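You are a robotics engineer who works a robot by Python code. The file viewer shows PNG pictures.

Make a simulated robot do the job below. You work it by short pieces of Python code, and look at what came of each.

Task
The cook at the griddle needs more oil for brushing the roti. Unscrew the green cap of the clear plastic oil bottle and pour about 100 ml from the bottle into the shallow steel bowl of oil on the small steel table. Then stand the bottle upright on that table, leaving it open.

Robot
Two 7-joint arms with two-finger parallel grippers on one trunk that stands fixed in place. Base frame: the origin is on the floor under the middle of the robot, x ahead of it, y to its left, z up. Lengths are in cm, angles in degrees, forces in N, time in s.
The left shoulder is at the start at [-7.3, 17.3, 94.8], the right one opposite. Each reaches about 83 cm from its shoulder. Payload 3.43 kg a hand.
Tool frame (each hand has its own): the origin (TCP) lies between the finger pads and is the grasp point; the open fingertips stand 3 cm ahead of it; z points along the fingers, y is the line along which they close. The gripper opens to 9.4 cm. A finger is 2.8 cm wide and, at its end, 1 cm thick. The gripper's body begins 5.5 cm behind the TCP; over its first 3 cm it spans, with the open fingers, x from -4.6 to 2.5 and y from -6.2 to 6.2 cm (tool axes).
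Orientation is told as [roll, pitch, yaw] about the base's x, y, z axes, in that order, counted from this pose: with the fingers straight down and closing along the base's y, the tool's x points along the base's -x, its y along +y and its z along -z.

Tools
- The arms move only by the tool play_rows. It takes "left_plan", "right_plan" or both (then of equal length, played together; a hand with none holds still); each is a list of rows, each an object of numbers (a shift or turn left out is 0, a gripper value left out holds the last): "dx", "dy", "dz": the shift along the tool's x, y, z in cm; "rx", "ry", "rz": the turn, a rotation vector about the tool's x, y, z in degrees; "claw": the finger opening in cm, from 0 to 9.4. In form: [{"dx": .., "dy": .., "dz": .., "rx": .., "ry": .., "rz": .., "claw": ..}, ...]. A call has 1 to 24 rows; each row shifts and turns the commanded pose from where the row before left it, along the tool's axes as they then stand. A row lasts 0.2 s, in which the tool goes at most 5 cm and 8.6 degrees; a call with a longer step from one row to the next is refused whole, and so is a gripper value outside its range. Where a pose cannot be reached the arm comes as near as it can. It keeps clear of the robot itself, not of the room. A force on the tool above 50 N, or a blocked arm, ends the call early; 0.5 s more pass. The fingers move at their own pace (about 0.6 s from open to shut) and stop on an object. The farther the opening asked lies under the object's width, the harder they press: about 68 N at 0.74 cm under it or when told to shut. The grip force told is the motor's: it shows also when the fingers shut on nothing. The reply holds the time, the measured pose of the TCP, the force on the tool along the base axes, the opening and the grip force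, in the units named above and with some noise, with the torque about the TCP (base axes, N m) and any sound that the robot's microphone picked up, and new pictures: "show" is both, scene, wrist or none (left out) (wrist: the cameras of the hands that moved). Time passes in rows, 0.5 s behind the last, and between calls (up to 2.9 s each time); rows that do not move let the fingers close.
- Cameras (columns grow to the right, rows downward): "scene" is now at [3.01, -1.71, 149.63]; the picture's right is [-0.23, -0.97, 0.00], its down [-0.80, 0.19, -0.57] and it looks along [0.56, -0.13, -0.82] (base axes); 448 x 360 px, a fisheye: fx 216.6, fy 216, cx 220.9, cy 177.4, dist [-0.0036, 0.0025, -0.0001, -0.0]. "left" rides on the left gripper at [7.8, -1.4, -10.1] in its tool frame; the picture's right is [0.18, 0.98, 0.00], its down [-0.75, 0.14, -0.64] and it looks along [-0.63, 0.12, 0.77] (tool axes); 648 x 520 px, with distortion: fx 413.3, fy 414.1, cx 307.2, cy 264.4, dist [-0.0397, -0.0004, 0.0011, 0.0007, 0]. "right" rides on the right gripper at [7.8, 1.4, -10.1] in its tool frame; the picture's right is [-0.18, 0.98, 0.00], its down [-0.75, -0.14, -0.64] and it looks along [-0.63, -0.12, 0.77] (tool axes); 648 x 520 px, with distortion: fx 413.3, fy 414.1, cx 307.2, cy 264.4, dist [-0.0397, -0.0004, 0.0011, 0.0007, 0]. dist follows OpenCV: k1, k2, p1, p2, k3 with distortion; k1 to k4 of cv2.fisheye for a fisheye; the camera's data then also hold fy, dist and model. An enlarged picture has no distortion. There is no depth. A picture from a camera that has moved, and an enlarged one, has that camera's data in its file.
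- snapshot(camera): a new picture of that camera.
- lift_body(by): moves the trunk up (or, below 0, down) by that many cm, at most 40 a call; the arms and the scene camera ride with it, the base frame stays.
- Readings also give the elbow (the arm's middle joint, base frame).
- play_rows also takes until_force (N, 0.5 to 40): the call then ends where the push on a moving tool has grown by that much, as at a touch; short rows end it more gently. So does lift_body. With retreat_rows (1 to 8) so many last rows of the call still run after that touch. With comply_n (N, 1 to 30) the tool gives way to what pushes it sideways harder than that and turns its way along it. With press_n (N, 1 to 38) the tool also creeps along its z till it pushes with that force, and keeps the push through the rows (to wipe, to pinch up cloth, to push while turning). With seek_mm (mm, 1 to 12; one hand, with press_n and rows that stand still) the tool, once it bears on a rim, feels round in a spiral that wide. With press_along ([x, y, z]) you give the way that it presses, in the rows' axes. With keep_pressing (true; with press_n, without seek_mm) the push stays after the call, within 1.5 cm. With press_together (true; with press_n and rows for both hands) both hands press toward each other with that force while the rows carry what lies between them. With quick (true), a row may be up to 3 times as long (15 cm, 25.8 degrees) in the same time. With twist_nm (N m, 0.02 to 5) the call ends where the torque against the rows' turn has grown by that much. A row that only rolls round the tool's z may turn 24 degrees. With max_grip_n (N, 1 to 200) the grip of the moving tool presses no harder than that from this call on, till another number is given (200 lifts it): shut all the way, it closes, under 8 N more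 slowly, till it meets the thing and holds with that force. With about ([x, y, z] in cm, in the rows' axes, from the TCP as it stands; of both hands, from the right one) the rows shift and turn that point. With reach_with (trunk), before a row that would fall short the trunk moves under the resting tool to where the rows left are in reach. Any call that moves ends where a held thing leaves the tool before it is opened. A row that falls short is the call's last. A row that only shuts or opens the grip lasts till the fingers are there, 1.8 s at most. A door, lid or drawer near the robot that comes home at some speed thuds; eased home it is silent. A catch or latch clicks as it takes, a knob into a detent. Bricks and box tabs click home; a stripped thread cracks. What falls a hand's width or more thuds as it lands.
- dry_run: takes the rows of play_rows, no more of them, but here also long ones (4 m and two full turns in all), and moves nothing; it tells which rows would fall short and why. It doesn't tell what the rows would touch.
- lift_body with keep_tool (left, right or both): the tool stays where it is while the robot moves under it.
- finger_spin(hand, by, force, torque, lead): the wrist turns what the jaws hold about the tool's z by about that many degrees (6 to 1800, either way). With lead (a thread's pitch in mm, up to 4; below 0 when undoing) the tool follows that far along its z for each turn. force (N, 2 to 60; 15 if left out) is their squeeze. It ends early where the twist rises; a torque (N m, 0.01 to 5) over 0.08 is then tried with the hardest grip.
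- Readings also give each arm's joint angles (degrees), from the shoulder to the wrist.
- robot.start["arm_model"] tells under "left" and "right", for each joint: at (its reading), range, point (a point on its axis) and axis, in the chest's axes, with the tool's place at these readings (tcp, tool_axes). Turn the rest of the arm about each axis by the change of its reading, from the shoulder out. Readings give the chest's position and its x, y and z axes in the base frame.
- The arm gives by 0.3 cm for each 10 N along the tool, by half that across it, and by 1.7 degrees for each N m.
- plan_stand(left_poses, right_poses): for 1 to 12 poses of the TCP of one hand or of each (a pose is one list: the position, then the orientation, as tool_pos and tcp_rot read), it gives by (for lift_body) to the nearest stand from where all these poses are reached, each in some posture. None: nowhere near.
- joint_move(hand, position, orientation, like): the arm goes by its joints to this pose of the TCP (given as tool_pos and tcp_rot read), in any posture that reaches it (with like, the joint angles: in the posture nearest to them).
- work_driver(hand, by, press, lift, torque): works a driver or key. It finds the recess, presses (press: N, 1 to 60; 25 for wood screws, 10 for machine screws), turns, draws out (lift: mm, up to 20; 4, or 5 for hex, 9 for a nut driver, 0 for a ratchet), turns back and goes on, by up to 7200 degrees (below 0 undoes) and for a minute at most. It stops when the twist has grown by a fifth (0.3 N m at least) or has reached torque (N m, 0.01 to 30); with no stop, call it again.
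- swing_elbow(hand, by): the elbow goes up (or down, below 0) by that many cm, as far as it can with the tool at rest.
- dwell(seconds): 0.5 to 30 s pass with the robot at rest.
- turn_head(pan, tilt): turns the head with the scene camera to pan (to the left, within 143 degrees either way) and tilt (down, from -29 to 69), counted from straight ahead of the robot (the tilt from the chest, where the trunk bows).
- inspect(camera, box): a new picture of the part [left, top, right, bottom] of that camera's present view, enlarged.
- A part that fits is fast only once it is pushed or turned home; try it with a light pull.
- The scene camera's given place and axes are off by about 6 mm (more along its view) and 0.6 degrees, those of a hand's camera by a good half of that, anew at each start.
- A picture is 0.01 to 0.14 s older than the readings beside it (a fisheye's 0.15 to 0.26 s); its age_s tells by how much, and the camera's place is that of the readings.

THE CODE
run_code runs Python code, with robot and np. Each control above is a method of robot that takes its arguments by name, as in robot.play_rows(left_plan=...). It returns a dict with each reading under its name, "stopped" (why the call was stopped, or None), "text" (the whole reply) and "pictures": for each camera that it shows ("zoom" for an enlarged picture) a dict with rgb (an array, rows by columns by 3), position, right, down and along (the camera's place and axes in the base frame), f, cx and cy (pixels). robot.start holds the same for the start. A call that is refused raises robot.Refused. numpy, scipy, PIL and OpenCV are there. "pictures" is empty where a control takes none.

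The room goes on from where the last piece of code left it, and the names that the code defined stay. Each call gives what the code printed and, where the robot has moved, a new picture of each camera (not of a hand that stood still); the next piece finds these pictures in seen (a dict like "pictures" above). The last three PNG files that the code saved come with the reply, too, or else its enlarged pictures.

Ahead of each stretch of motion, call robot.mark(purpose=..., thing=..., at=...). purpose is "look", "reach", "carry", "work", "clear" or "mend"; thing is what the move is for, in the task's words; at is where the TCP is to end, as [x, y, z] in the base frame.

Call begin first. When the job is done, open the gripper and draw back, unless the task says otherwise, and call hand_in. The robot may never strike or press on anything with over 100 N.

Request:
begin()

```text
The code runs in /workdir/runs/start0.
t: 0.0
left_tool_pos: [34.9, 10.29, 115.79]
left_tcp_rot: [0.0, 0.1, 0.0]
left_wrist_force: [-0.5, -0.4, -0.2]
left_wrist_torque: [0.01, -0.04, 0.01]
left_grip_width: 9.41
left_grasp_force: 0.1
left_joint angles: [-34.6, 21.1, -0.9, 47.7, -23.7, 112.0, 23.1]
left_elbow: [10.12, 19.02, 122.07]
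right_tool_pos: [35.45, -24.26, 111.45]
right_tcp_rot: [0.0, 0.0, 0.0]
right_wrist_force: [0.9, -0.2, 0.1]
right_wrist_torque: [-0.02, 0.0, -0.04]
right_grip_width: 9.4
right_grasp_force: 0.1
right_joint angles: [-7.0, 10.9, 8.8, 60.8, -24.1, 102.4, 7.3]
right_elbow: [7.3, -26.38, 122.22]
trunk travel left (down, up): [-22.6, 10.9]
chest position: [-10.34, -0.02, 95.27]
chest axes: [[0.9848, 0.0, -0.1739], [0.0, 1.0, 0.0], [0.1739, 0.0, 0.9848]]
head pan, tilt: [-13.1, 55.1]
at 0 s; pictures: scene, right, left
```

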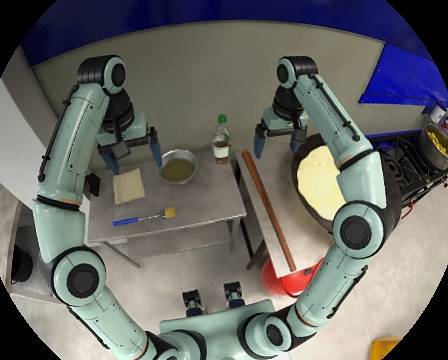

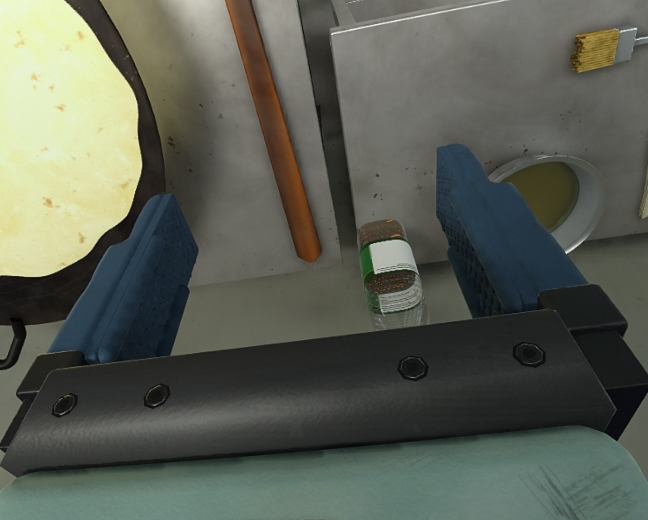

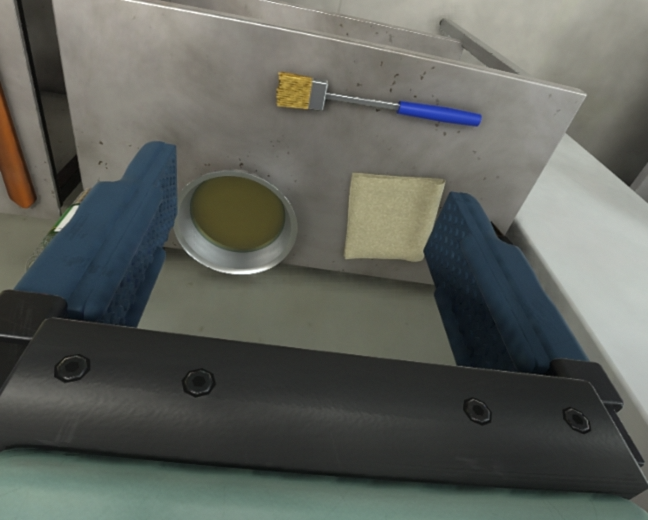

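```python
import numpy as np, cv2, json
from PIL import Image
S=robot.start
print(S.keys())
print(S['arm_model'])
for k,v in S['pictures'].items():
    print(k,{a:b for a,b in v.items() if a!='rgb'})
z1=robot.inspect(camera='scene',box=[190,105,260,175])
z2=robot.inspect(camera='scene',box=[70,100,290,280])
z3=robot.inspect(camera='right',box=[320,190,470,340])
for i,z in enumerate([z1,z2,z3]):
    p=z['pictures']['zoom']; print({a:b for a,b in p.items() if a!='rgb'},p['rgb'].shape)
    Image.fromarray(p['rgb']).save(f'z{i}.png')
```

```text
dict_keys(['stopped', 'text', 't', 'left_tool_pos', 'left_tcp_rot', 'left_wrist_force', 'left_wrist_torque', 'left_grip_width', 'left_grasp_force', 'left_joint angles', 'left_elbow', 'right_tool_pos', 'right_tcp_rot', 'right_wrist_force', 'right_wrist_torque', 'right_grip_width', 'right_grasp_force', 'right_joint angles', 'right_elbow', 'trunk travel left (down, up)', 'chest position', 'chest axes', 'head pan, tilt', 'pictures', 'arm_model'])
{'left': {'at': [-34.6, 21.13, -0.93, 47.71, -23.65, 111.99, 23.14], 'range': [[-129.0, 129.0], [-84.0, 118.0], [-147.0, 147.0], [2.0, 147.0], [-164.0, 164.0], [-115.0, 115.0], [-172.0, 172.0]], 'point': [[3.0, 11.92, -14.85], [3.0, 17.34, 0.0], [5.87, 18.58, 9.15], [15.32, 19.3, 29.94], [21.62, 17.62, 37.74], [37.29, 10.24, 48.2], [38.51, 10.24, 41.31]], 'axis': [[0.0, 0.3429, 0.9394], [0.5678, 0.7732, -0.2823], [-0.2968, -0.1275, -0.9464], [0.5553, 0.7832, -0.2797], [-0.7744, 0.3643, -0.5173], [0.387, 0.9195, 0.0683], [-0.1742, 0.0002, 0.9847]], 'slides': [False, False, False, False, False, False, False], 'tcp': [40.87, 10.24, 28.02], 'tool_axes': [[-0.9847, -0.0001, -0.1742], [0.0, 1.0, -0.0002], [0.1742, -0.0002, -0.9847]]}, 'right': {'at': [-6.98, 10.93, 8.79, 60.85, -24.07, 102.4, 7.3], 'range':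 [[-129.0, 129.0], [-84.0, 118.0], [-147.0, 147.0], [2.0, 147.0], [-164.0, 164.0], [-115.0, 115.0], [-172.0, 172.0]], 'point': [[3.0, -11.92, -14.85], [3.0, -17.34, 0.0], [4.82, -20.39, 9.0], [12.42, -26.37, 29.69], [20.1, -26.72, 36.34], [38.65, -24.21, 44.04], [39.87, -24.21, 37.14]], 'axis': [[0.0, 0.3429, -0.9394], [-0.1216, 0.9324, 0.3404], [0.1882, -0.315, 0.9302], [-0.2691, 0.8944, 0.3573], [0.9166, 0.1239, 0.3802], [-0.1251, 0.9919, -0.0217], [0.1741, 0.0004, -0.9847]], 'slides': [False, False, False, False, False, False, False], 'tcp': [42.22, -24.2, 23.85], 'tool_axes': [[-0.9847, 0.0002, -0.1741], [0.0001, 1.0, 0.0004], [0.1741, 0.0004, -0.9847]]}}
scene {'position': array([  3.01,  -1.71, 149.63]), 'right': array([-0.2269, -0.9739,  0.    ]), 'down': array([-0.799 ,  0.1862, -0.5718]), 'along': array([ 0.5569, -0.1298, -0.8204]), 'f': 216.6, 'cx': 220.9, 'cy': 177.4, 'fy': 216.0, 'dist': array([-0.0036,  0.0025, -0.0001, -0.    ]), 'model': 'fisheye', 'age_s': 0.191}
right {'position': array([ 27.69, -22.77, 121.44]), 'right': array([0.1849, 0.9828, 0.0011]), 'down': array([ 0.7541, -0.1426,  0.641 ]), 'along': array([ 0.6302, -0.1176, -0.7675]), 'f': 413.3, 'cx': 307.2, 'cy': 264.4, 'fy': 414.1, 'dist': array([-0.0397, -0.0004,  0.0011,  0.0007,  0.    ]), 'model': 'radial', 'age_s': 0.037}
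left {'position': array([ 27.23,   8.71, 125.97]), 'right': array([-0.1837,  0.983 , -0.001 ]), 'down': array([0.7538, 0.1415, 0.6417]), 'along': array([ 0.6309,  0.1171, -0.767 ]), 'f': 413.3, 'cx': 307.2, 'cy': 264.4, 'fy': 414.1, 'dist': array([-0.0397, -0.0004,  0.0011,  0.0007,  0.    ]), 'model': 'radial', 'age_s': 0.03}
{'position': array([  3.01,  -1.71, 149.63]), 'right': array([-0.2269, -0.9739,  0.    ]), 'down': array([-0.799 ,  0.1862, -0.5718]), 'along': array([ 0.5569, -0.1298, -0.8204]), 'f': 1311.7, 'cx': 197.3, 'cy': 462.0, 'age_s': 0.191} (448, 448, 3)
{'position': array([  3.01,  -1.71, 149.63]), 'right': array([-0.2269, -0.9739,  0.    ]), 'down': array([-0.799 ,  0.1862, -0.5718]), 'along': array([ 0.5569, -0.1298, -0.8204]), 'f': 347.4, 'cx': 322.9, 'cy': 193.0, 'age_s': 0.191} (448, 448, 3)
{'position': array([ 27.69, -22.77, 121.44]), 'right': array([0.1849, 0.9828, 0.0011]), 'down': array([ 0.7541, -0.1426,  0.641 ]), 'along': array([ 0.6302, -0.1176, -0.7675]), 'f': 1424.8, 'cx': 19.2, 'cy': 258.1, 'age_s': 0.037} (520, 648, 3)
at 0 s; pictures: z0.png, z1.png, z2.png
```

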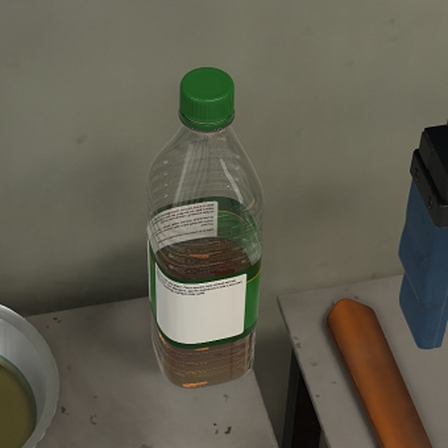

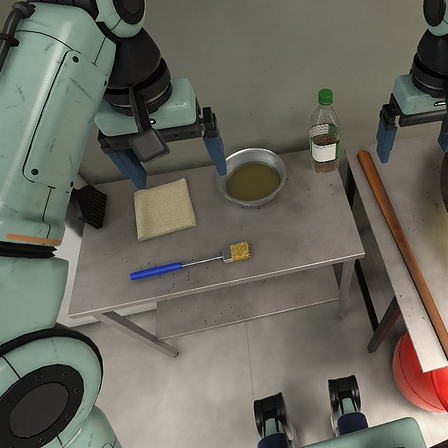

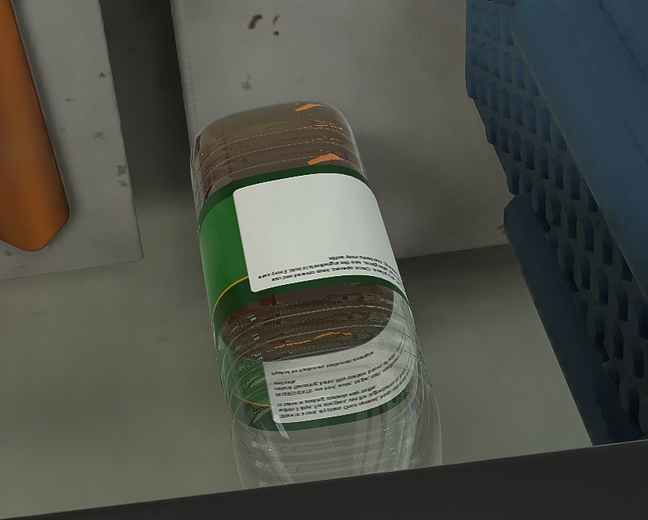

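```python
from scipy.spatial.transform import Rotation as Rot
def ray(p,u,v):
    if 'dist' in p and p.get('model') in('fisheye','radial'):
        K=np.array([[p['f'],0,p['cx']],[0,p.get('fy',p['f']),p['cy']],[0,0,1.]])
        pt=np.array([[[u,v]]],float)
        if p['model']=='fisheye': x,y=cv2.fisheye.undistortPoints(pt,K,np.array(p['dist'],float))[0,0]
        else: x,y=cv2.undistortPoints(pt,K,np.array(p['dist'],float))[0,0]
    else:
        x=(u-p['cx'])/p['f'];y=(v-p['cy'])/p.get('fy',p['f'])
    d=x*np.array(p['right'])+y*np.array(p['down'])+np.array(p['along'])
    return np.array(p['position'],float),d/np.linalg.norm(d)
def proj(p,X):
    X=np.atleast_2d(np.array(X,float))-np.array(p['position'])
    C=np.stack([X@p['right'],X@p['down'],X@p['along']],1)
    K=np.array([[p['f'],0,p['cx']],[0,p.get('fy',p['f']),p['cy']],[0,0,1.]])
    if 'dist' in p and p.get('model')=='fisheye':
        return cv2.fisheye.projectPoints(C[None],np.zeros(3),np.zeros(3),K,np.array(p['dist'],float))[0][0]
    d=np.array(p['dist'],float) if 'dist' in p else np.zeros(5)
    return cv2.projectPoints(C,np.zeros(3),np.zeros(3),K,d)[0][:,0]
def tri(*obs):
    A=np.zeros((3,3));b=np.zeros(3);rs=[]
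    for p,u,v in obs:
        o,d=ray(p,u,v);M=np.eye(3)-np.outer(d,d);A+=M;b+=M@o;rs.append((o,d))
    X=np.linalg.solve(A,b)
    return X.round(2),[round(float(np.linalg.norm(np.cross(X-o,d))),2) for o,d in rs]
def onz(p,u,v,z):
    o,d=ray(p,u,v);return (o+d*(z-o[2])/d[2]).round(2)
def zoom(cam,box,name=None):
    p=robot.inspect(camera=cam,box=box)['pictures']['zoom']
    if name: Image.fromarray(p['rgb']).save(name)
    return p
P0=S['pictures']
Zb_s=z1['pictures']['zoom'];Zt_s=z2['pictures']['zoom'];Zb_r=z3['pictures']['zoom']
Zw_s=zoom('scene',[150,135,210,195],'a.png')
Zw_l=zoom('left',[160,155,315,280],'b.png')
Zw_r=zoom('right',[475,140,625,260],'c.png')
print('corner FR',tri((Zt_s,365,253),(P0['right'],331,30)))
print('corner FL',tri((Zt_s,69,315),(P0['left'],587,93)))
print('brush tip',tri((Zt_s,131,276),(P0['left'],481,120)))
print('rolling pin end',tri((Zb_s,345,303),(Zb_r,38,250)))
print('other table corner',tri((Zb_s,277,296),(Zb_r,143,260)))
```

```text
corner FR (array([ 38.  , -21.44,  66.69]), [0.42, 0.42])
corner FL (array([36.85, 47.77, 71.28]), [0.16, 0.16])
brush tip (array([42.64, 34.81, 72.46]), [0.02, 0.02])
rolling pin end (array([ 70.4 , -29.83,  69.04]), [0.01, 0.01])
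other table corner (array([ 73.57, -25.05,  67.4 ]), [0.19, 0.19])
at 0 s; pictures: a.png, b.png, c.png
```

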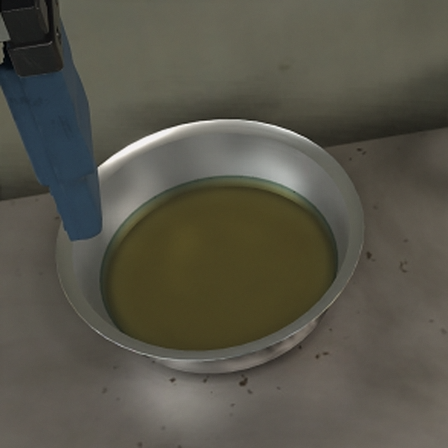

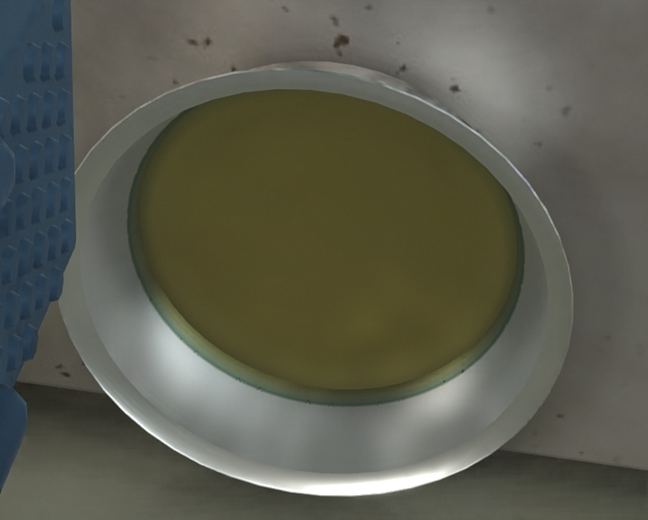

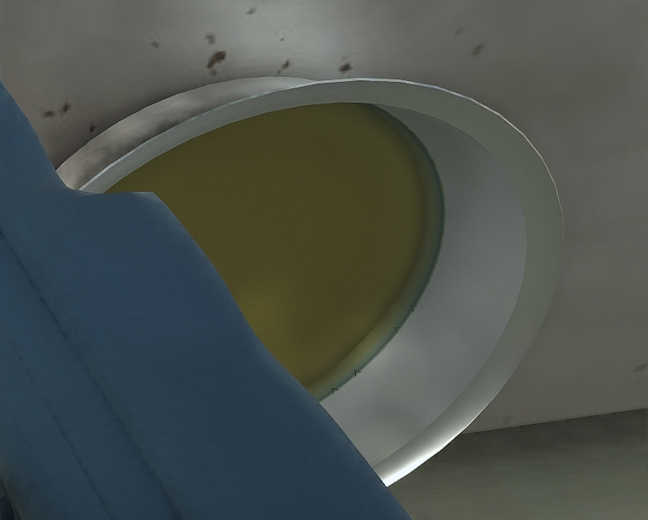

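```python
print(tri((Zw_s,243,381),(Zw_l,341,42),(Zw_r,217,58)), tri((Zw_l,341,42),(Zw_r,217,58)))
print(tri((Zw_s,173,380),(Zw_l,455,89),(Zw_r,345,68)), tri((Zw_l,455,89),(Zw_r,345,68)))
Zr_s=zoom('scene',[150,195,190,230],'a.png')
Zr_l=zoom('left',[260,55,350,125],'b.png')
Zr_r=zoom('right',[558,15,648,87],'c.png')
from scipy.optimize import least_squares
def fitcirc(obs,x0):
    def res(x):
        r=[]
        for p,pts in obs:
            for u,v in pts:
                o,d=ray(p,u,v);X=o+d*(x[2]-o[2])/d[2];r.append(np.hypot(X[0]-x[0],X[1]-x[1])-x[3])
        return r
    s=least_squares(res,x0);return s.x.round(2),np.round(s.fun,2)
rim_s=[(225,120),(364,228),(190,360),(56,255),(100,333),(300,328),(320,146),(130,146)]
rim_l=[(340,495),(573,305),(300,68),(120,117),(500,453),(130,417),(500,157)]
rim_r=[(370,78),(563,225),(520,135),(465,433),(390,486),(200,118),(100,175)]
print(fitcirc([(Zw_s,rim_s),(Zw_l,rim_l),(Zw_r,rim_r)],[60,5,75,9]))
print(fitcirc([(Zw_l,rim_l),(Zw_r,rim_r)],[60,5,75,9]))
```

```text
(array([58.53,  3.88, 65.84]), [0.49, 0.14, 0.35]) (array([58.45,  3.82, 65.51]), [0.09, 0.09])
(array([59.8 ,  8.38, 65.68]), [0.43, 0.13, 0.3]) (array([59.73,  8.37, 65.36]), [0.07, 0.07])
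(array([67.23,  4.18, 70.86, 10.06]), array([ 0.24, -0.28, -0.48,  0.13, -0.25, -0.56,  0.06,  0.29, -0.19,
        0.06,  0.2 ,  0.26,  0.16, -0.05,  0.  ,  0.34,  0.04,  0.13,
       -0.14, -0.38,  0.21,  0.21]))
(array([67.16,  4.16, 70.7 , 10.13]), array([-0.05, -0.01, -0.02,  0.08,  0.24,  0.02, -0.18,  0.13,  0.04,
        0.03,  0.02, -0.2 , -0.05, -0.05]))
at 0 s; pictures: a.png, b.png, c.png
```

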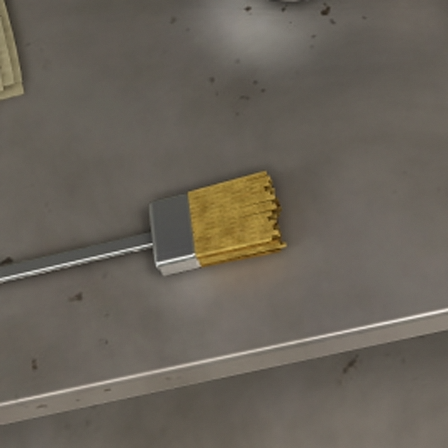

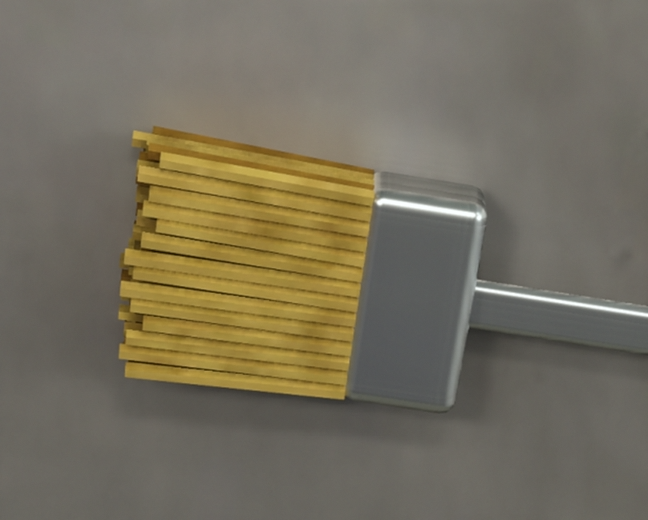

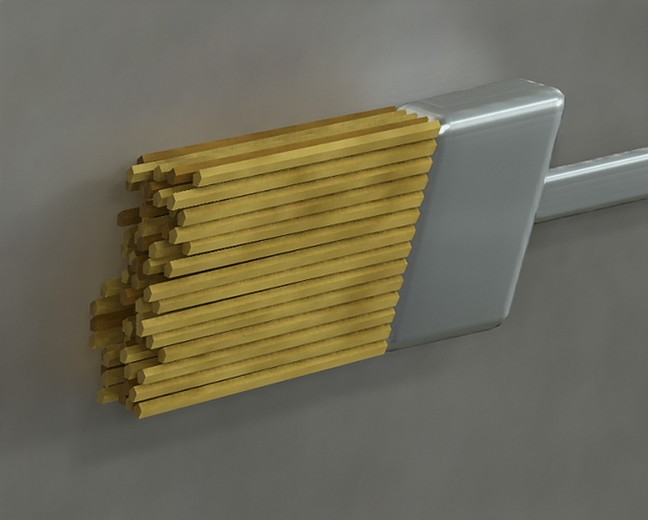

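```python
print(tri((Zr_l,345,399),(Zr_r,386,352)),tri((Zr_s,189,193),(Zr_l,345,399),(Zr_r,386,352)))
print(tri((Zr_l,126,376),(Zr_r,140,416)))
zt=65.5
print('FR',onz(P0['right'],331,30,zt),onz(Zt_s,365,253,zt))
print('FL',onz(P0['left'],587,93,zt),onz(Zt_s,69,315,zt))
print('back edge',onz(Zb_r,400,258,zt),onz(Zb_r,505,245,zt),onz(Zw_l,640,468,zt),onz(Zw_l,20,383,zt),onz(Zb_s,145,297,zt))
print('right edge',onz(Zb_r,172,0,zt),onz(Zb_r,190,150,zt),onz(Zb_s,280,447,zt))
print('bottle bottom front',[onz(Zb_r,*q,zt) for q in [(205,122),(260,105),(325,101)]],[onz(Zb_s,*q,zt) for q in [(170,385),(205,387),(245,375)]])
print('label corners',tri((Zb_s,157,279),(Zb_r,404,288)),tri((Zb_s,246,275),(Zb_r,251,291)),tri((Zb_s,244,334),(Zb_r,233,191)))
for x in (68,70,72):
    o,d=ray(Zb_s,207,85);print('cap top',o+d*(x-o[0])/d[0])
Zc=zoom('scene',[207,108,237,138],'a.png')
Zl=zoom('left',[20,170,120,270],'b.png')
Zd=zoom('scene',[200,90,340,230],'c.png')
```

```text
(array([47.37, 12.51, 67.09]), [0.02, 0.02]) (array([47.42, 12.45, 67.54]), [0.41, 0.18, 0.26])
(array([47.67,  8.18, 67.21]), [0.03, 0.03])
FR [ 37.91 -21.71  65.5 ] [ 38.84 -21.45  65.5 ]
FL [37.81 51.69 65.5 ] [39.43 51.62 65.5 ]
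back edge [ 77.24 -12.19  65.5 ] [77.36 -6.94 65.5 ] [77.52 19.25 65.5 ] [77.74 -8.92 65.5 ] [ 77.92 -14.57  65.5 ]
right edge [ 60.2  -21.91  65.5 ] [ 68.49 -22.01  65.5 ] [ 60.04 -21.69  65.5 ]
bottle bottom front [array([ 67.  , -21.14,  65.5 ]), array([ 66.52, -18.5 ,  65.5 ]), array([ 66.86, -15.49,  65.5 ])] [array([ 68.07, -14.59,  65.5 ]), array([ 67.23, -17.32,  65.5 ]), array([ 67.7, -20.8,  65.5])]
label corners (array([ 69.45, -14.11,  76.49]), [0.19, 0.19]) (array([ 67.51, -20.49,  77.45]), [0.15, 0.15]) (array([ 67.11, -20.44,  71.18]), [0.16, 0.16])
cap top [ 68.         -17.48568312  95.30583684]
cap top [ 70.         -17.97116344  93.63406693]
cap top [ 72.         -18.45664377  91.96229703]
at 0 s; pictures: a.png, b.png, c.png
```

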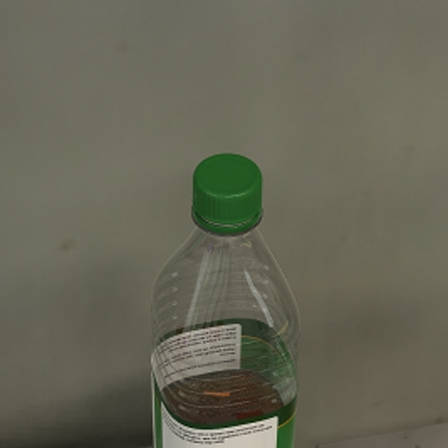

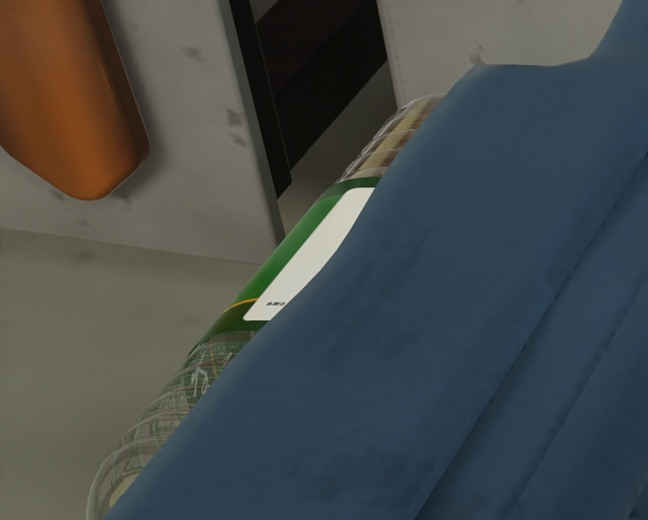

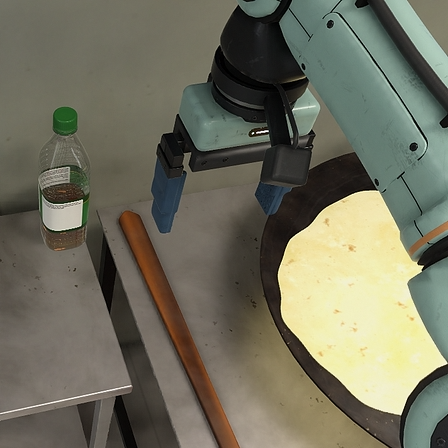

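```python
def up(p,name,k=2,box=None):
    im=Image.fromarray(p['rgb'])
    if box: im=im.crop(box)
    im.resize((int(im.width*k),int(im.height*k)),Image.LANCZOS).save(name)
Zb_s2=zoom('scene',[192,110,252,170])
up(Zb_s2,'a.png',2.5)
Zb_r2=zoom('right',[335,212,455,335])
up(Zb_r2,'b.png',2)
for p in (Zb_s2,Zb_r2): print({a:b for a,b in p.items() if a!='rgb'},p['rgb'].shape)
R0=np.diag([-1.,1,-1])
def rpy2R(r): return Rot.from_euler('xyz',r,degrees=True).as_matrix()@R0
def R2rpy(R): return Rot.from_matrix(R@R0.T).as_euler('xyz',degrees=True)
print(rpy2R([0,-70,0]).round(2))
for pit in (-90,-80,-70,-60):
    r=robot.plan_stand(right_poses=[[70.5,-18,78,0,pit,0]])
    print(pit,r['text'])
```

```text
{'position': array([  3.01,  -1.71, 149.63]), 'right': array([-0.2269, -0.9739,  0.    ]), 'down': array([-0.799 ,  0.1862, -0.5718]), 'along': array([ 0.5569, -0.1298, -0.8204]), 'f': 1539.7, 'cx': 215.4, 'cy': 500.7, 'age_s': 0.191} (448, 448, 3)
{'position': array([ 27.69, -22.77, 121.44]), 'right': array([0.1849, 0.9828, 0.0011]), 'down': array([ 0.7541, -0.1426,  0.641 ]), 'along': array([ 0.6302, -0.1176, -0.7675]), 'f': 1740.3, 'cx': -47.5, 'cy': 221.5, 'age_s': 0.037} (520, 648, 3)
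[[-0.34  0.    0.94]
 [ 0.    1.    0.  ]
 [-0.94  0.   -0.34]]
-90 by: -20.0
-80 by: -20.0
-70 by: 10.0
-60 by: 10.0
at 0 s; pictures: scene, a.png, b.png
```

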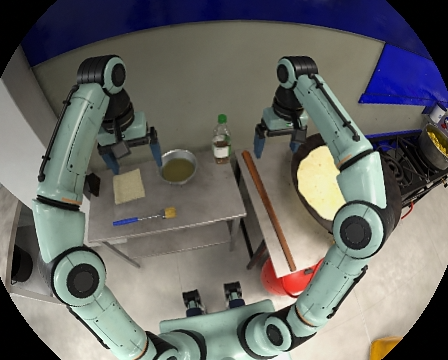

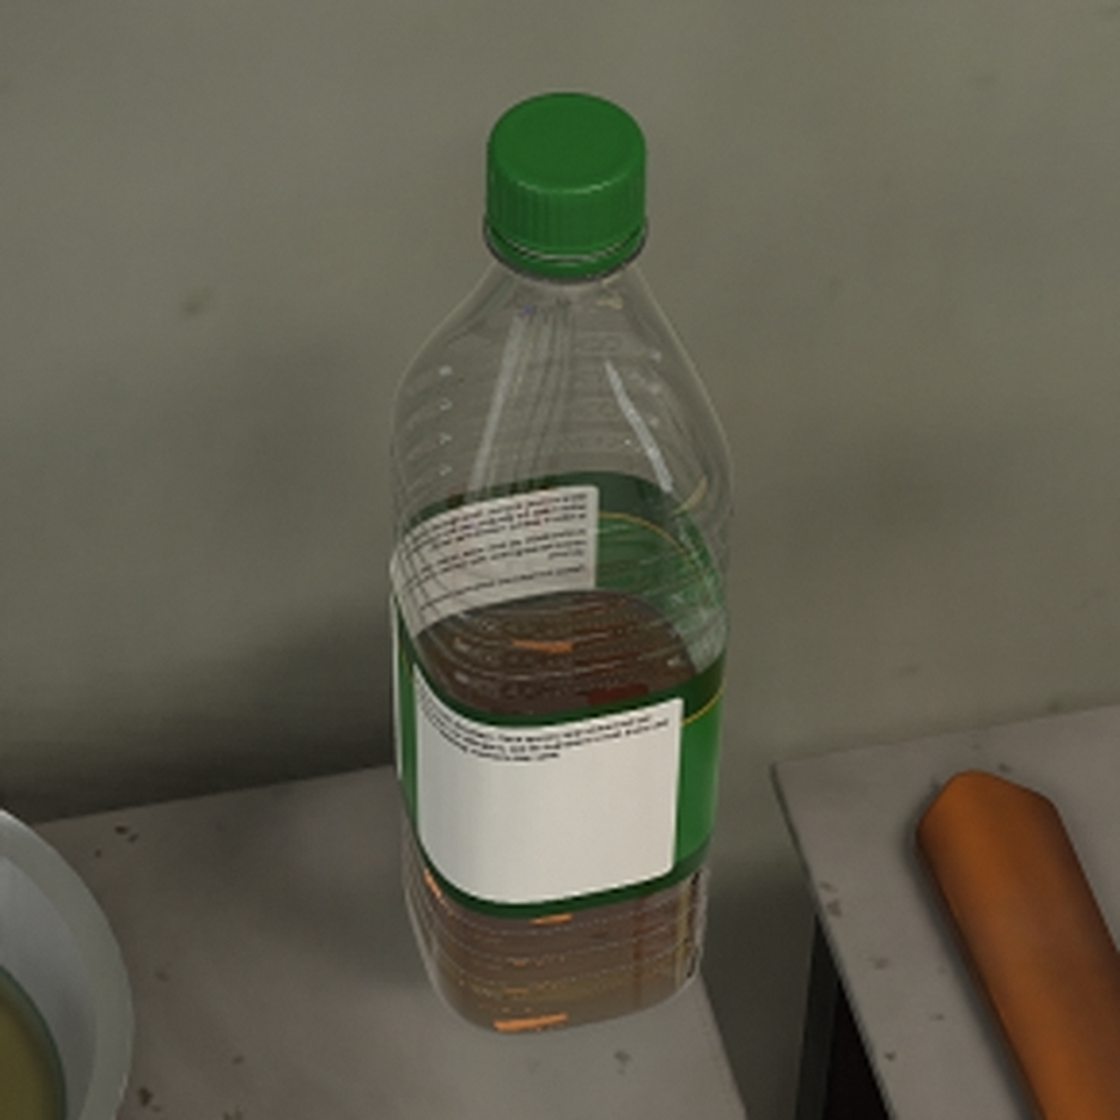

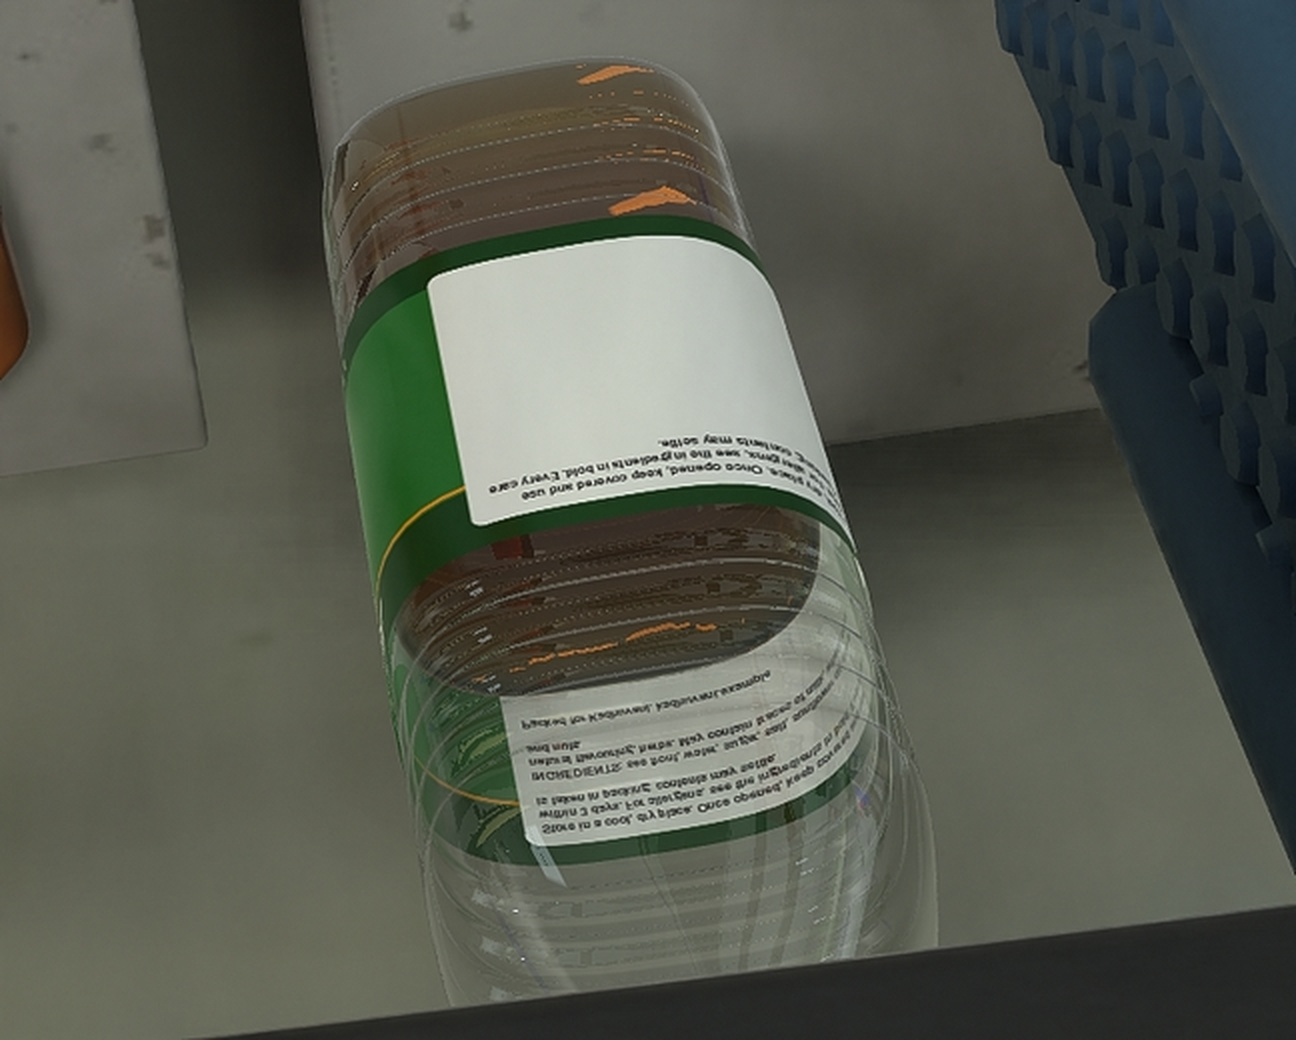

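```python
def corr(p,c):
    q=dict(p);A=np.stack([p['right'],p['down'],p['along']],1)
    B=A@Rot.from_rotvec(np.radians(c[3:6])).as_matrix()
    q['position']=np.array(p['position'])+A@c[:3];q['right'],q['down'],q['along']=B.T
    return q
s2=lambda u,v:((u+.5)/2.5-.5,(v+.5)/2.5-.5)
r2=lambda u,v:((u+.5)/2-.5,(v+.5)/2-.5)
PTS=[ # (on table?, obs)
(1,[('s',Zw_s,243,381),('l',Zw_l,341,42),('r',Zw_r,217,58)]),
(1,[('s',Zw_s,173,380),('l',Zw_l,455,89),('r',Zw_r,345,68)]),
(0,[('s',Zr_s,189,193),('l',Zr_l,345,399),('r',Zr_r,386,352)]),
(0,[('l',Zr_l,126,376),('r',Zr_r,140,416),('s',Zr_s,266,172)]),
(1,[('s',Zt_s,365,253),('r',P0['right'],331,30)]),
(1,[('s',Zt_s,69,315),('l',P0['left'],587,93)]),
(0,[('s',Zb_s2,*s2(682,700)),('r',Zb_r2,*r2(472,526)),('l',Zl,243,319)]),
(0,[('s',Zb_s2,*s2(674,868)),('r',Zb_r2,*r2(427,279))]),
(0,[('s',Zb_s2,*s2(597,486)),('r',Zb_r2,*r2(528,846))]),
(0,[('s',Zb_s2,*s2(775,765)),('r',Zb_r2,*r2(207,446))]),
(1,[('s',Zb_s2,*s2(621,1058)),('r',Zb_r2,*r2(461,21)),('l',Zl,476,56)]),
(1,[('s',Zb_s2,*s2(125,831)),('r',Zb_r2,*r2(1080,372)),('l',Zw_l,64,372)]),
(0,[('s',Zb_s2,*s2(833,907)),('r',Zb_r2,*r2(152,228)),('l',Zl,235,118)]),
]
X0=np.concatenate([tri(*[o[1:] for o in obs])[0] for _,obs in PTS])
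def res(x):
    C={'s':x[0:6],'l':x[6:12],'r':x[12:18]};zt=x[18];X=x[19:].reshape(-1,3);r=[]
    r+=list(x[0:6]/np.array([.4,.4,.6,.4,.4,.4]))+list(x[6:18]/np.array([.2,.2,.3,.2,.2,.2]*2))
    for (t,obs),Xi in zip(PTS,X):
        for c,p,u,v in obs:
            r+=list((proj(corr(p,C[c]),Xi)[0]-[u,v])/1.5)
        if t:r.append((Xi[2]-zt)/0.1)
    return np.array(r)
sol=least_squares(res,np.r_[np.zeros(18),65.5,X0])
CC={'s':sol.x[0:6],'l':sol.x[6:12],'r':sol.x[12:18]}
print({k:v.round(2) for k,v in CC.items()},sol.x[18],sol.cost);print(sol.x[19:].reshape(-1,3).round(2))
Bs=corr(Zb_s2,CC['s']);Br=corr(Zb_r2,CC['r'])
top_r=[(400,615),(440,570),(520,537),(600,520),(700,503),(780,507),(830,530),(850,765),(800,812),(720,838),(620,858),(540,866),(470,850)]
top_s=[(420,660),(450,697),(500,714),(560,709),(640,692),(690,676),(720,648),(660,488),(620,473),(560,474),(480,490),(430,508)]
def seres(x):
    r=[]
    for p,f,pts in ((Br,r2,top_r),(Bs,s2,top_s)):
        for q in pts:
            o,d=ray(p,*f(*q));X=o+d*(x[2]-o[2])/d[2]
            c,s=np.cos(np.radians(x[4])),np.sin(np.radians(x[4]))
            a=c*(X[0]-x[0])+s*(X[1]-x[1]);b=-s*(X[0]-x[0])+c*(X[1]-x[1])
            r.append((abs(a)**x[5]+abs(b)**x[5])**(1/x[5])-x[3])
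    return r
s=least_squares(seres,[71,-18,78,4,0,3]);print(s.x.round(2),np.round(s.fun,2))
bx,by=s.x[:2]
def atx(p,u,v,x):
    o,d=ray(p,u,v);return (o+d*(x-o[0])/d[0]).round(2)
print('cap top',atx(Bs,*s2(566,141),bx),atx(Bs,*s2(487,165),bx),atx(Bs,*s2(647,165),bx))
```

```text
{'s': array([-0.04, -0.11, -0.51, -0.2 ,  0.22, -0.28]), 'l': array([-0.05, -0.09,  0.28, -0.03, -0.12,  0.08]), 'r': array([ 0.04,  0.05, -0.18, -0.14,  0.23,  0.04])} 66.42814561959877 10.902343267802085
[[ 58.08   3.78  66.46]
 [ 59.27   8.23  66.43]
 [ 47.12  12.31  68.09]
 [ 47.44   8.08  68.13]
 [ 37.89 -21.5   66.43]
 [ 37.96  50.73  66.44]
 [ 66.2  -20.32  79.09]
 [ 65.79 -20.28  73.  ]
 [ 73.61 -19.96  79.38]
 [ 71.43 -24.68  69.94]
 [ 64.82 -18.82  66.49]
 [ 75.99  -6.95  66.32]
 [ 66.49 -25.03  69.35]]
[ 69.93 -18.02  79.64   3.97   3.55   3.17] [-0.06 -0.01  0.01  0.02  0.05  0.04  0.06 -0.1  -0.04 -0.04  0.02  0.02
 -0.07  0.02  0.03 -0.01 -0.07 -0.06  0.01  0.01  0.07  0.05  0.03  0.03
 -0.02]
cap top [ 69.93 -18.1   93.72] [ 69.93 -16.29  93.37] [ 69.93 -19.99  92.71]
at 0 s; pictures: none, as the robot has not moved
```

```python
AM=S['arm_model']
def fk_chest(h,q,full=False):
    m=AM[h];R=np.eye(3);t=np.zeros(3);pts=[]
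    for i in range(7):
        a=np.array(m['axis'][i]);a=a/np.linalg.norm(a);p=np.array(m['point'][i])
        pts.append(R@p+t)
        Ri=Rot.from_rotvec(a*np.radians(q[i]-m['at'][i])).as_matrix()
        t=R@(p-Ri@p)+t;R=R@Ri
    P=R@np.array(m['tcp'])+t;Rt=R@np.array(m['tool_axes']).T
    return (P,Rt,np.array(pts)) if full else (P,Rt)
def chest(r): return np.array(r['chest position']),np.array(r['chest axes']).T
def fk(h,q,ch):
    P,R,pts=fk_chest(h,q,True);return ch[0]+ch[1]@P,ch[1]@R,ch[0]+pts@ch[1].T
def ik(h,P,R,ch,q0,w=0.002):
    rg=np.array(AM[h]['range']);q0=np.clip(np.array(q0,float),rg[:,0]+1.1,rg[:,1]-1.1)
    def f(q):
        p,r,_=fk(h,q,ch);return np.r_[p-P,np.degrees(Rot.from_matrix(r@R.T).as_rotvec())*.4,w*(q-q0)]
    s=least_squares(f,q0,bounds=(rg[:,0]+1,rg[:,1]-1),max_nfev=60)
    return s.x,np.linalg.norm(s.fun[:6])
ch0=chest(S)
print(fk('right',S['right_joint angles'],ch0))
for pit in (-90,-80,-70,-60):
    q,e=ik('right',np.array([70.3,-18,78.]),rpy2R([0,pit,3.5]),ch0,S['right_joint angles']);print(pit,q.round(0),round(e,2))
def row(Pa,Ra,Pb,Rb,claw=None):
    d=Ra.T@(np.array(Pb)-np.array(Pa));r=np.degrees(Rot.from_matrix(Ra.T@Rb).as_rotvec())
    o=dict(dx=d[0],dy=d[1],dz=d[2],rx=r[0],ry=r[1],rz=r[2]);o={k:float(v) for k,v in o.items()}
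    if claw is not None:o['claw']=float(claw)
    return o
Pr=np.array(S['right_tool_pos']);Rr=rpy2R(S['right_tcp_rot'])
for pit in (-90,-70):
    print(robot.dry_run(right_plan=[row(Pr,Rr,[70.3,-18,78],rpy2R([0,pit,3.5]))])['text'])
for x in (60,64,68,72,76,80,84):
    print(x,[robot.plan_stand(right_poses=[[x,-18,78,0,pit,3.5]])['text'] for pit in (-90,-80,-70,-60)])
```

```text
(array([ 35.38730061, -24.22839003, 111.46524678]), array([[-1.00000704e+00,  3.37956162e-04,  1.72256241e-03],
       [ 3.70162372e-04,  1.00000001e+00,  2.19313856e-04],
       [-1.72256105e-03,  1.96378750e-04, -1.00000715e+00]]), array([[ -9.968015  , -11.94      ,  80.12402   ],
       [ -7.38560018, -17.36      ,  94.74830003],
       [ -4.03294429, -20.41030183, 103.29677058],
       [  7.0386317 , -26.38993025, 122.35709196],
       [ 15.75077705, -26.74213515, 127.58292505],
       [ 35.35168128, -24.23468523, 131.96915285],
       [ 35.36379518, -24.23595135, 124.96188526]]))
-90 [  7.  73.   9.  47. -20. -38. -12.] 0.0
-80 [  3.  68.   1.  51. -13. -28. -11.] 0.0
-70 [ -2.  65.  -8.  50. -10. -15.  -4.] 0.0
-60 [ -2.  65.  -7.  43. -25.   2.  10.] 0.0
every row is in reach
every row is in reach
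60 ['by: 0.0', 'by: 0.0', 'by: 0.0', 'by: 0.0']
64 ['by: -20.0', 'by: -20.0', 'by: 10.0', 'by: 10.0']
68 ['by: -20.0', 'by: -20.0', 'by: 10.0', 'by: 10.0']
72 ['by: -20.0', 'by: -20.0', 'by: 10.0', 'by: None']
76 ['by: None', 'by: None', 'by: None', 'by: None']
80 ['by: None', 'by: None', 'by: None', 'by: None']
84 ['by: None', 'by: None', 'by: None', 'by: None']
at 0 s; pictures: scene
```

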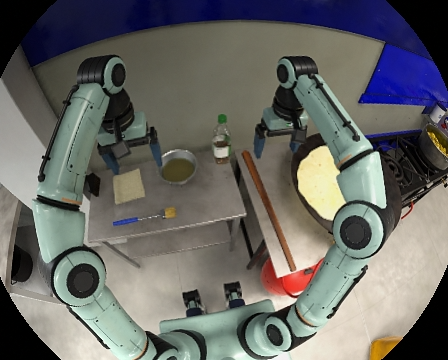

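```python
from scipy.spatial.transform import Slerp
from scipy.interpolate import CubicSpline
Rz=lambda a:Rot.from_euler('z',a,degrees=True).as_matrix()
Rx=lambda a:Rot.from_euler('x',a,degrees=True).as_matrix()
Ry=lambda a:Rot.from_euler('y',a,degrees=True).as_matrix()
def show(h,P,R,q0,tag=''):
    q,e=ik(h,np.array(P,float),R,ch0,q0);pts=fk(h,q,ch0)[2]
    print(tag,h,np.round(P,1),q.round(0),round(e,2),'elbow',pts[3].round(0),'wrist',pts[5].round(0));return q
q=S['right_joint angles']
q=show('right',[55,-18.9,81.6],rpy2R([0,-80,3.5]),q)
for x in (70.3,72,73,74): qg=show('right',[x,-18,79],rpy2R([0,-80,3.5]),q)
for P,yw in (([46,-4,83],30),([47,-3,83],35),([45,-6,83],25)):
    qu=show('right',P,rpy2R([0,-80,yw]),q,'uncap')
    for ly in (0,-30): show('left',[P[0],P[1],P[2]+15.5],rpy2R([0,0,ly]),S['left_joint angles'],'  ')
for yw in (10,20):
    for th in (60,90,100):
        Rb=Rz(yw)@Rx(-th);show('right',np.array([66,2,80 if th>80 else 86])-Rb@[0,0,14],Rb@rpy2R([0,-80,0]),qu,f'pour {yw} {th}')
L0=corr(P0['left'],CC['l'])
print('cloth',[onz(L0,*p,66.6) for p in [(352,174),(444,179),(345,259),(422,261)]])
print('brush',[onz(L0,*p,67.5) for p in [(277,72),(277,107),(481,120)]])
show('left',[52,14,69.5],rpy2R([0,0,-30]),S['left_joint angles'],'cap down')
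print(fitcirc([(corr(Zw_s,CC['s']),rim_s),(corr(Zw_l,CC['l']),rim_l),(corr(Zw_r,CC['r']),rim_r)],[60,5,75,9]))
```

```text
right [ 55.  -18.9  81.6] [  4.  41.  -0. 105.  -9. -56. -15.] 0.0 elbow [ 20. -26. 110.] wrist [ 35. -20.  85.]
 right [ 70.3 -18.   79. ] [  3.  66.   1.  52. -12. -28. -11.] 0.0 elbow [ 25. -22.  98.] wrist [ 50. -19.  83.]
 right [ 72 -18  79] [  3.  71.   2.  42. -15. -22.  -9.] 0.0 elbow [ 25. -21.  95.] wrist [ 52. -19.  83.]
 right [ 73 -18  79] [  3.  75.   3.  33. -18. -17.  -7.] 0.01 elbow [ 25. -20.  93.] wrist [ 53. -19.  83.]
 right [ 74 -18  79] [  3.  83.   7.  16. -36.  -9.   8.] 0.07 elbow [ 25. -19.  89.] wrist [ 54. -19.  83.]
uncap right [46 -4 83] [  0.  38.   5. 121. -27. -58. -15.] 0.0 elbow [ 19. -25. 113.] wrist [ 29. -14.  87.]
   left [46.  -4.  98.5] [-33.  59.  -0.  17. -23. 105.  26.] 0.01 elbow [ 20.   7. 108.] wrist [ 46.  -4. 119.]
   left [46.  -4.  98.5] [-33.  59.   2.  17. -25. 105.  -4.] 0.01 elbow [ 20.   7. 108.] wrist [ 46.  -4. 119.]
uncap right [47 -3 83] [  1.  39.   5. 116. -35. -54. -11.] 0.0 elbow [ 19. -25. 112.] wrist [ 30. -15.  87.]
   left [47.  -3.  98.5] [-32.  61.  -1.  13. -22. 106.  23.] 0.39 elbow [ 21.   7. 107.] wrist [ 47.  -3. 119.]
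   left [47.  -3.  98.5] [-32.  61.   1.  13. -24. 106.  -7.] 0.39 elbow [ 21.   7. 107.] wrist [ 47.  -3. 119.]
uncap right [45 -6 83] [  0.  36.   4. 125. -22. -62. -18.] 0.0 elbow [ 18. -25. 113.] wrist [ 27. -15.  87.]
   left [45.  -6.  98.5] [-35.  58.  -0.  21. -23. 103.  29.] 0.01 elbow [ 19.   6. 109.] wrist [ 45.  -6. 119.]
   left [45.  -6.  98.5] [-35.  58.   2.  21. -25. 103.  -1.] 0.01 elbow [ 20.   6. 109.] wrist [ 45.  -6. 119.]
pour 10 60 right [68.1 -9.9 79. ] [-13.  69. -17.  60.   8. -41. -71.] 0.0 elbow [ 25. -15.  99.] wrist [ 48. -10.  81.]
pour 10 90 right [ 68.4 -11.8  80. ] [-15.  70. -24.  59.   9. -46. -95.] 0.0 elbow [ 25. -14.  99.] wrist [ 48. -12.  80.]
pour 10 100 right [ 68.4 -11.6  82.4] [ -17.   69.  -27.   61.   10.  -46. -102.] 0.0 elbow [ 24. -13. 100.] wrist [ 48. -12.  82.]
pour 20 60 right [70.1 -9.4 79. ] [ -9.  72. -16.  49. -14. -34. -54.] 0.0 elbow [ 25. -16.  97.] wrist [ 50. -13.  81.]
pour 20 90 right [ 70.8 -11.2  80. ] [ -9.  75. -23.  46. -11. -39. -80.] 0.0 elbow [ 25. -16.  96.] wrist [ 51. -15.  80.]
pour 20 100 right [ 70.7 -11.   82.4] [-12.  72. -27.  49. -10. -41. -88.] 0.0 elbow [ 25. -15.  97.] wrist [ 51. -15.  82.]
cloth [array([56.45, 21.14, 66.6 ]), array([54.56, 35.81, 66.6 ]), array([73.49, 24.18, 66.6 ]), array([71.33, 38.35, 66.6 ])]
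brush [array([43.21,  7.4 , 67.5 ]), array([47.84,  8.05, 67.5 ]), array([44.21, 37.02, 67.5 ])]
cap down left [52.  14.  69.5] [ -3.  63.   5.  47. -28.  63. -16.] 0.0 elbow [ 24.  19. 101.] wrist [52. 14. 90.]
(array([66.26,  4.09, 72.01,  9.83]), array([-0.09,  0.05, -0.03,  0.01, -0.02, -0.05,  0.04, -0.13, -0.1 ,
        0.06,  0.06,  0.11,  0.23, -0.05, -0.08,  0.03, -0.05, -0.11,
        0.15,  0.01, -0.05,  0.02]))
at 0 s; pictures: none, as the robot has not moved
```

```python
CMD={h:[np.array(S[h+'_tool_pos'],float),rpy2R(S[h+'_tcp_rot'])] for h in('left','right')}
LAST=[S]
def ease(n,a=0.25):
    t=(np.arange(n)+.5)/n;v=np.minimum(1,np.minimum(t,1-t)/a);return np.cumsum(v)/v.sum()
def path(h,wps,n,start=None):
    P,R=start or CMD[h];Ps=[P]+[np.array(w[0],float) for w in wps];Rs=[R]+[w[1] for w in wps]
    d=[max(np.linalg.norm(Ps[i+1]-Ps[i])/5,np.degrees(Rot.from_matrix(Rs[i].T@Rs[i+1]).magnitude())/8.6,1e-6) for i in range(len(wps))]
    s=np.r_[0,np.cumsum(d)];s/=s[-1]
    cs=CubicSpline(s,np.array(Ps),bc_type='natural');sl=Slerp(s,Rot.from_matrix(Rs))
    return [(cs(u),sl(min(u,1.)).as_matrix()) for u in ease(n)]
def torows(h,poses,claw=None):
    P,R=CMD[h];rows=[]
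    for i,(p,r) in enumerate(poses):
        c=claw[i] if isinstance(claw,(list,np.ndarray)) else claw
        rows.append(row(P,R,p,r,c));P,R=p,r
    return rows
def brief(r,hs=('left','right')):
    print('t',r['t'],'stopped',r['stopped'])
    for h in hs: print(h,r[h+'_tool_pos'],r[h+'_tcp_rot'],'F',r[h+'_wrist_force'],'T',r[h+'_wrist_torque'],'w',r[h+'_grip_width'],r[h+'_grasp_force'],'q',r[h+'_joint angles'])
def play(left=None,right=None,lc=None,rc=None,dry=False,quiet=False,**kw):
    a={}
    if left:a['left_plan']=torows('left',left,lc)
    if right:a['right_plan']=torows('right',right,rc)
    if dry: return robot.dry_run(**a)['text']
    r=robot.play_rows(**a,**kw);LAST.append(r)
    for h,ps in(('left',left),('right',right)):
        if ps:
            CMD[h]=[np.array(ps[-1][0]),ps[-1][1]] if not r['stopped'] else [np.array(r[h+'_tool_pos']),rpy2R(r[h+'_tcp_rot'])]
    if not quiet: brief(r,[h for h,ps in(('left',left),('right',right)) if ps])
    return r
Rg=rpy2R([0,-80,3.5]);Pg=np.array([70.2,-18.0,79.5])
pre=Pg-15*Rg[:,2]
ps=path('right',[([45,-20.5,90],rpy2R([0,-58,2.5])),(pre,Rg)],16)
t=play(right=ps,dry=True);print(t)
if 'every row' in t:
    robot.mark(purpose='reach',thing='oil bottle',at=Pg.tolist())
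    r=play(right=ps);print(pre,r['chest position'])
```

```text
every row is in reach
t 6.1 stopped None
right [55.52, -18.73, 82.07] [0.4, -80.1, 3.2] F [-0.5, -0.6, 0.0] T [0.04, 0.01, -0.01] w 9.4 0.0 q [-22.2, 47.2, -35.8, 104.4, -8.4, -58.0, 9.3]
[ 55.45543668 -18.90181613  82.10472267] [-10.33, -0.02, 95.27]
at 6 s; pictures: scene, right
```

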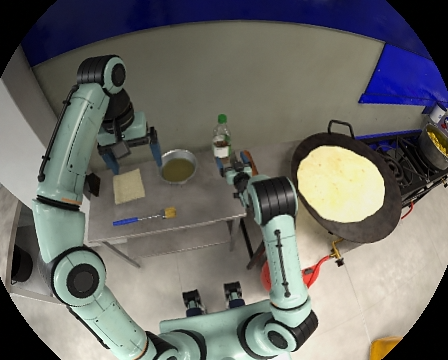

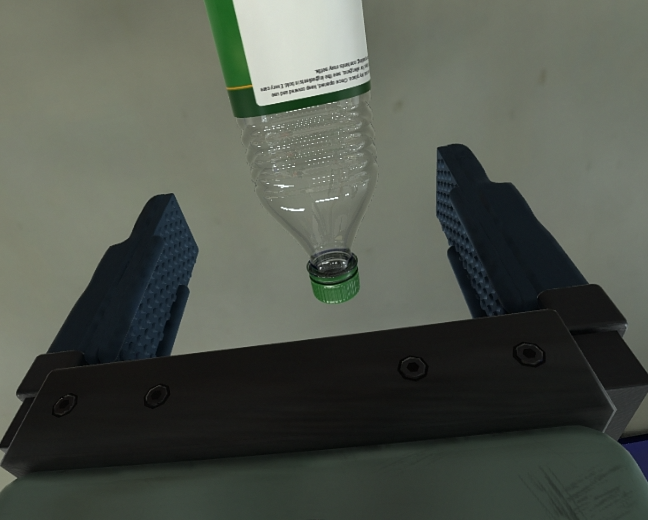

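```python
P1=seen['right']
Zp1=zoom('right',[195,0,395,160]);up(Zp1,'a.png',2)
Zp2=zoom('right',[280,228,388,314]);up(Zp2,'b.png',2)
Zp3=zoom('right',[185,100,445,308]);up(Zp3,'c.png',2)
d=robot.dwell(seconds=3);print(d['text'])
```

```text
t: 9.1
left_tool_pos: [34.9, 10.29, 115.79]
left_tcp_rot: [0.0, 0.1, 0.0]
left_wrist_force: [-0.2, -0.7, 1.0]
left_mean force: [-0.03, -0.01, -0.01]
left_wrist_torque: [0.03, 0.01, 0.03]
left_grip_width: 9.41
left_grasp_force: 0.0
left_joint angles: [-34.6, 21.1, -0.9, 47.7, -23.7, 112.0, 23.1]
left_elbow: [10.12, 19.02, 122.07]
right_tool_pos: [55.51, -18.74, 82.06]
right_tcp_rot: [0.3, -80.1, 3.5]
right_wrist_force: [-0.3, -0.2, -0.6]
right_mean force: [0.22, -0.09, 0.06]
right_wrist_torque: [0.02, 0.0, 0.01]
right_grip_width: 9.4
right_grasp_force: 0.1
right_joint angles: [-22.2, 47.2, -35.8, 104.4, -8.4, -57.9, 9.3]
right_elbow: [20.45, -16.95, 111.69]
trunk travel left (down, up): [-22.6, 10.9]
chest position: [-10.34, -0.02, 95.27]
chest axes: [[0.9848, 0.0, -0.1739], [0.0, 1.0, 0.0], [0.1739, 0.0, 0.9848]]
head pan, tilt: [-13.1, 55.1]
at 9 s; pictures: scene, a.png, b.png, c.png
```

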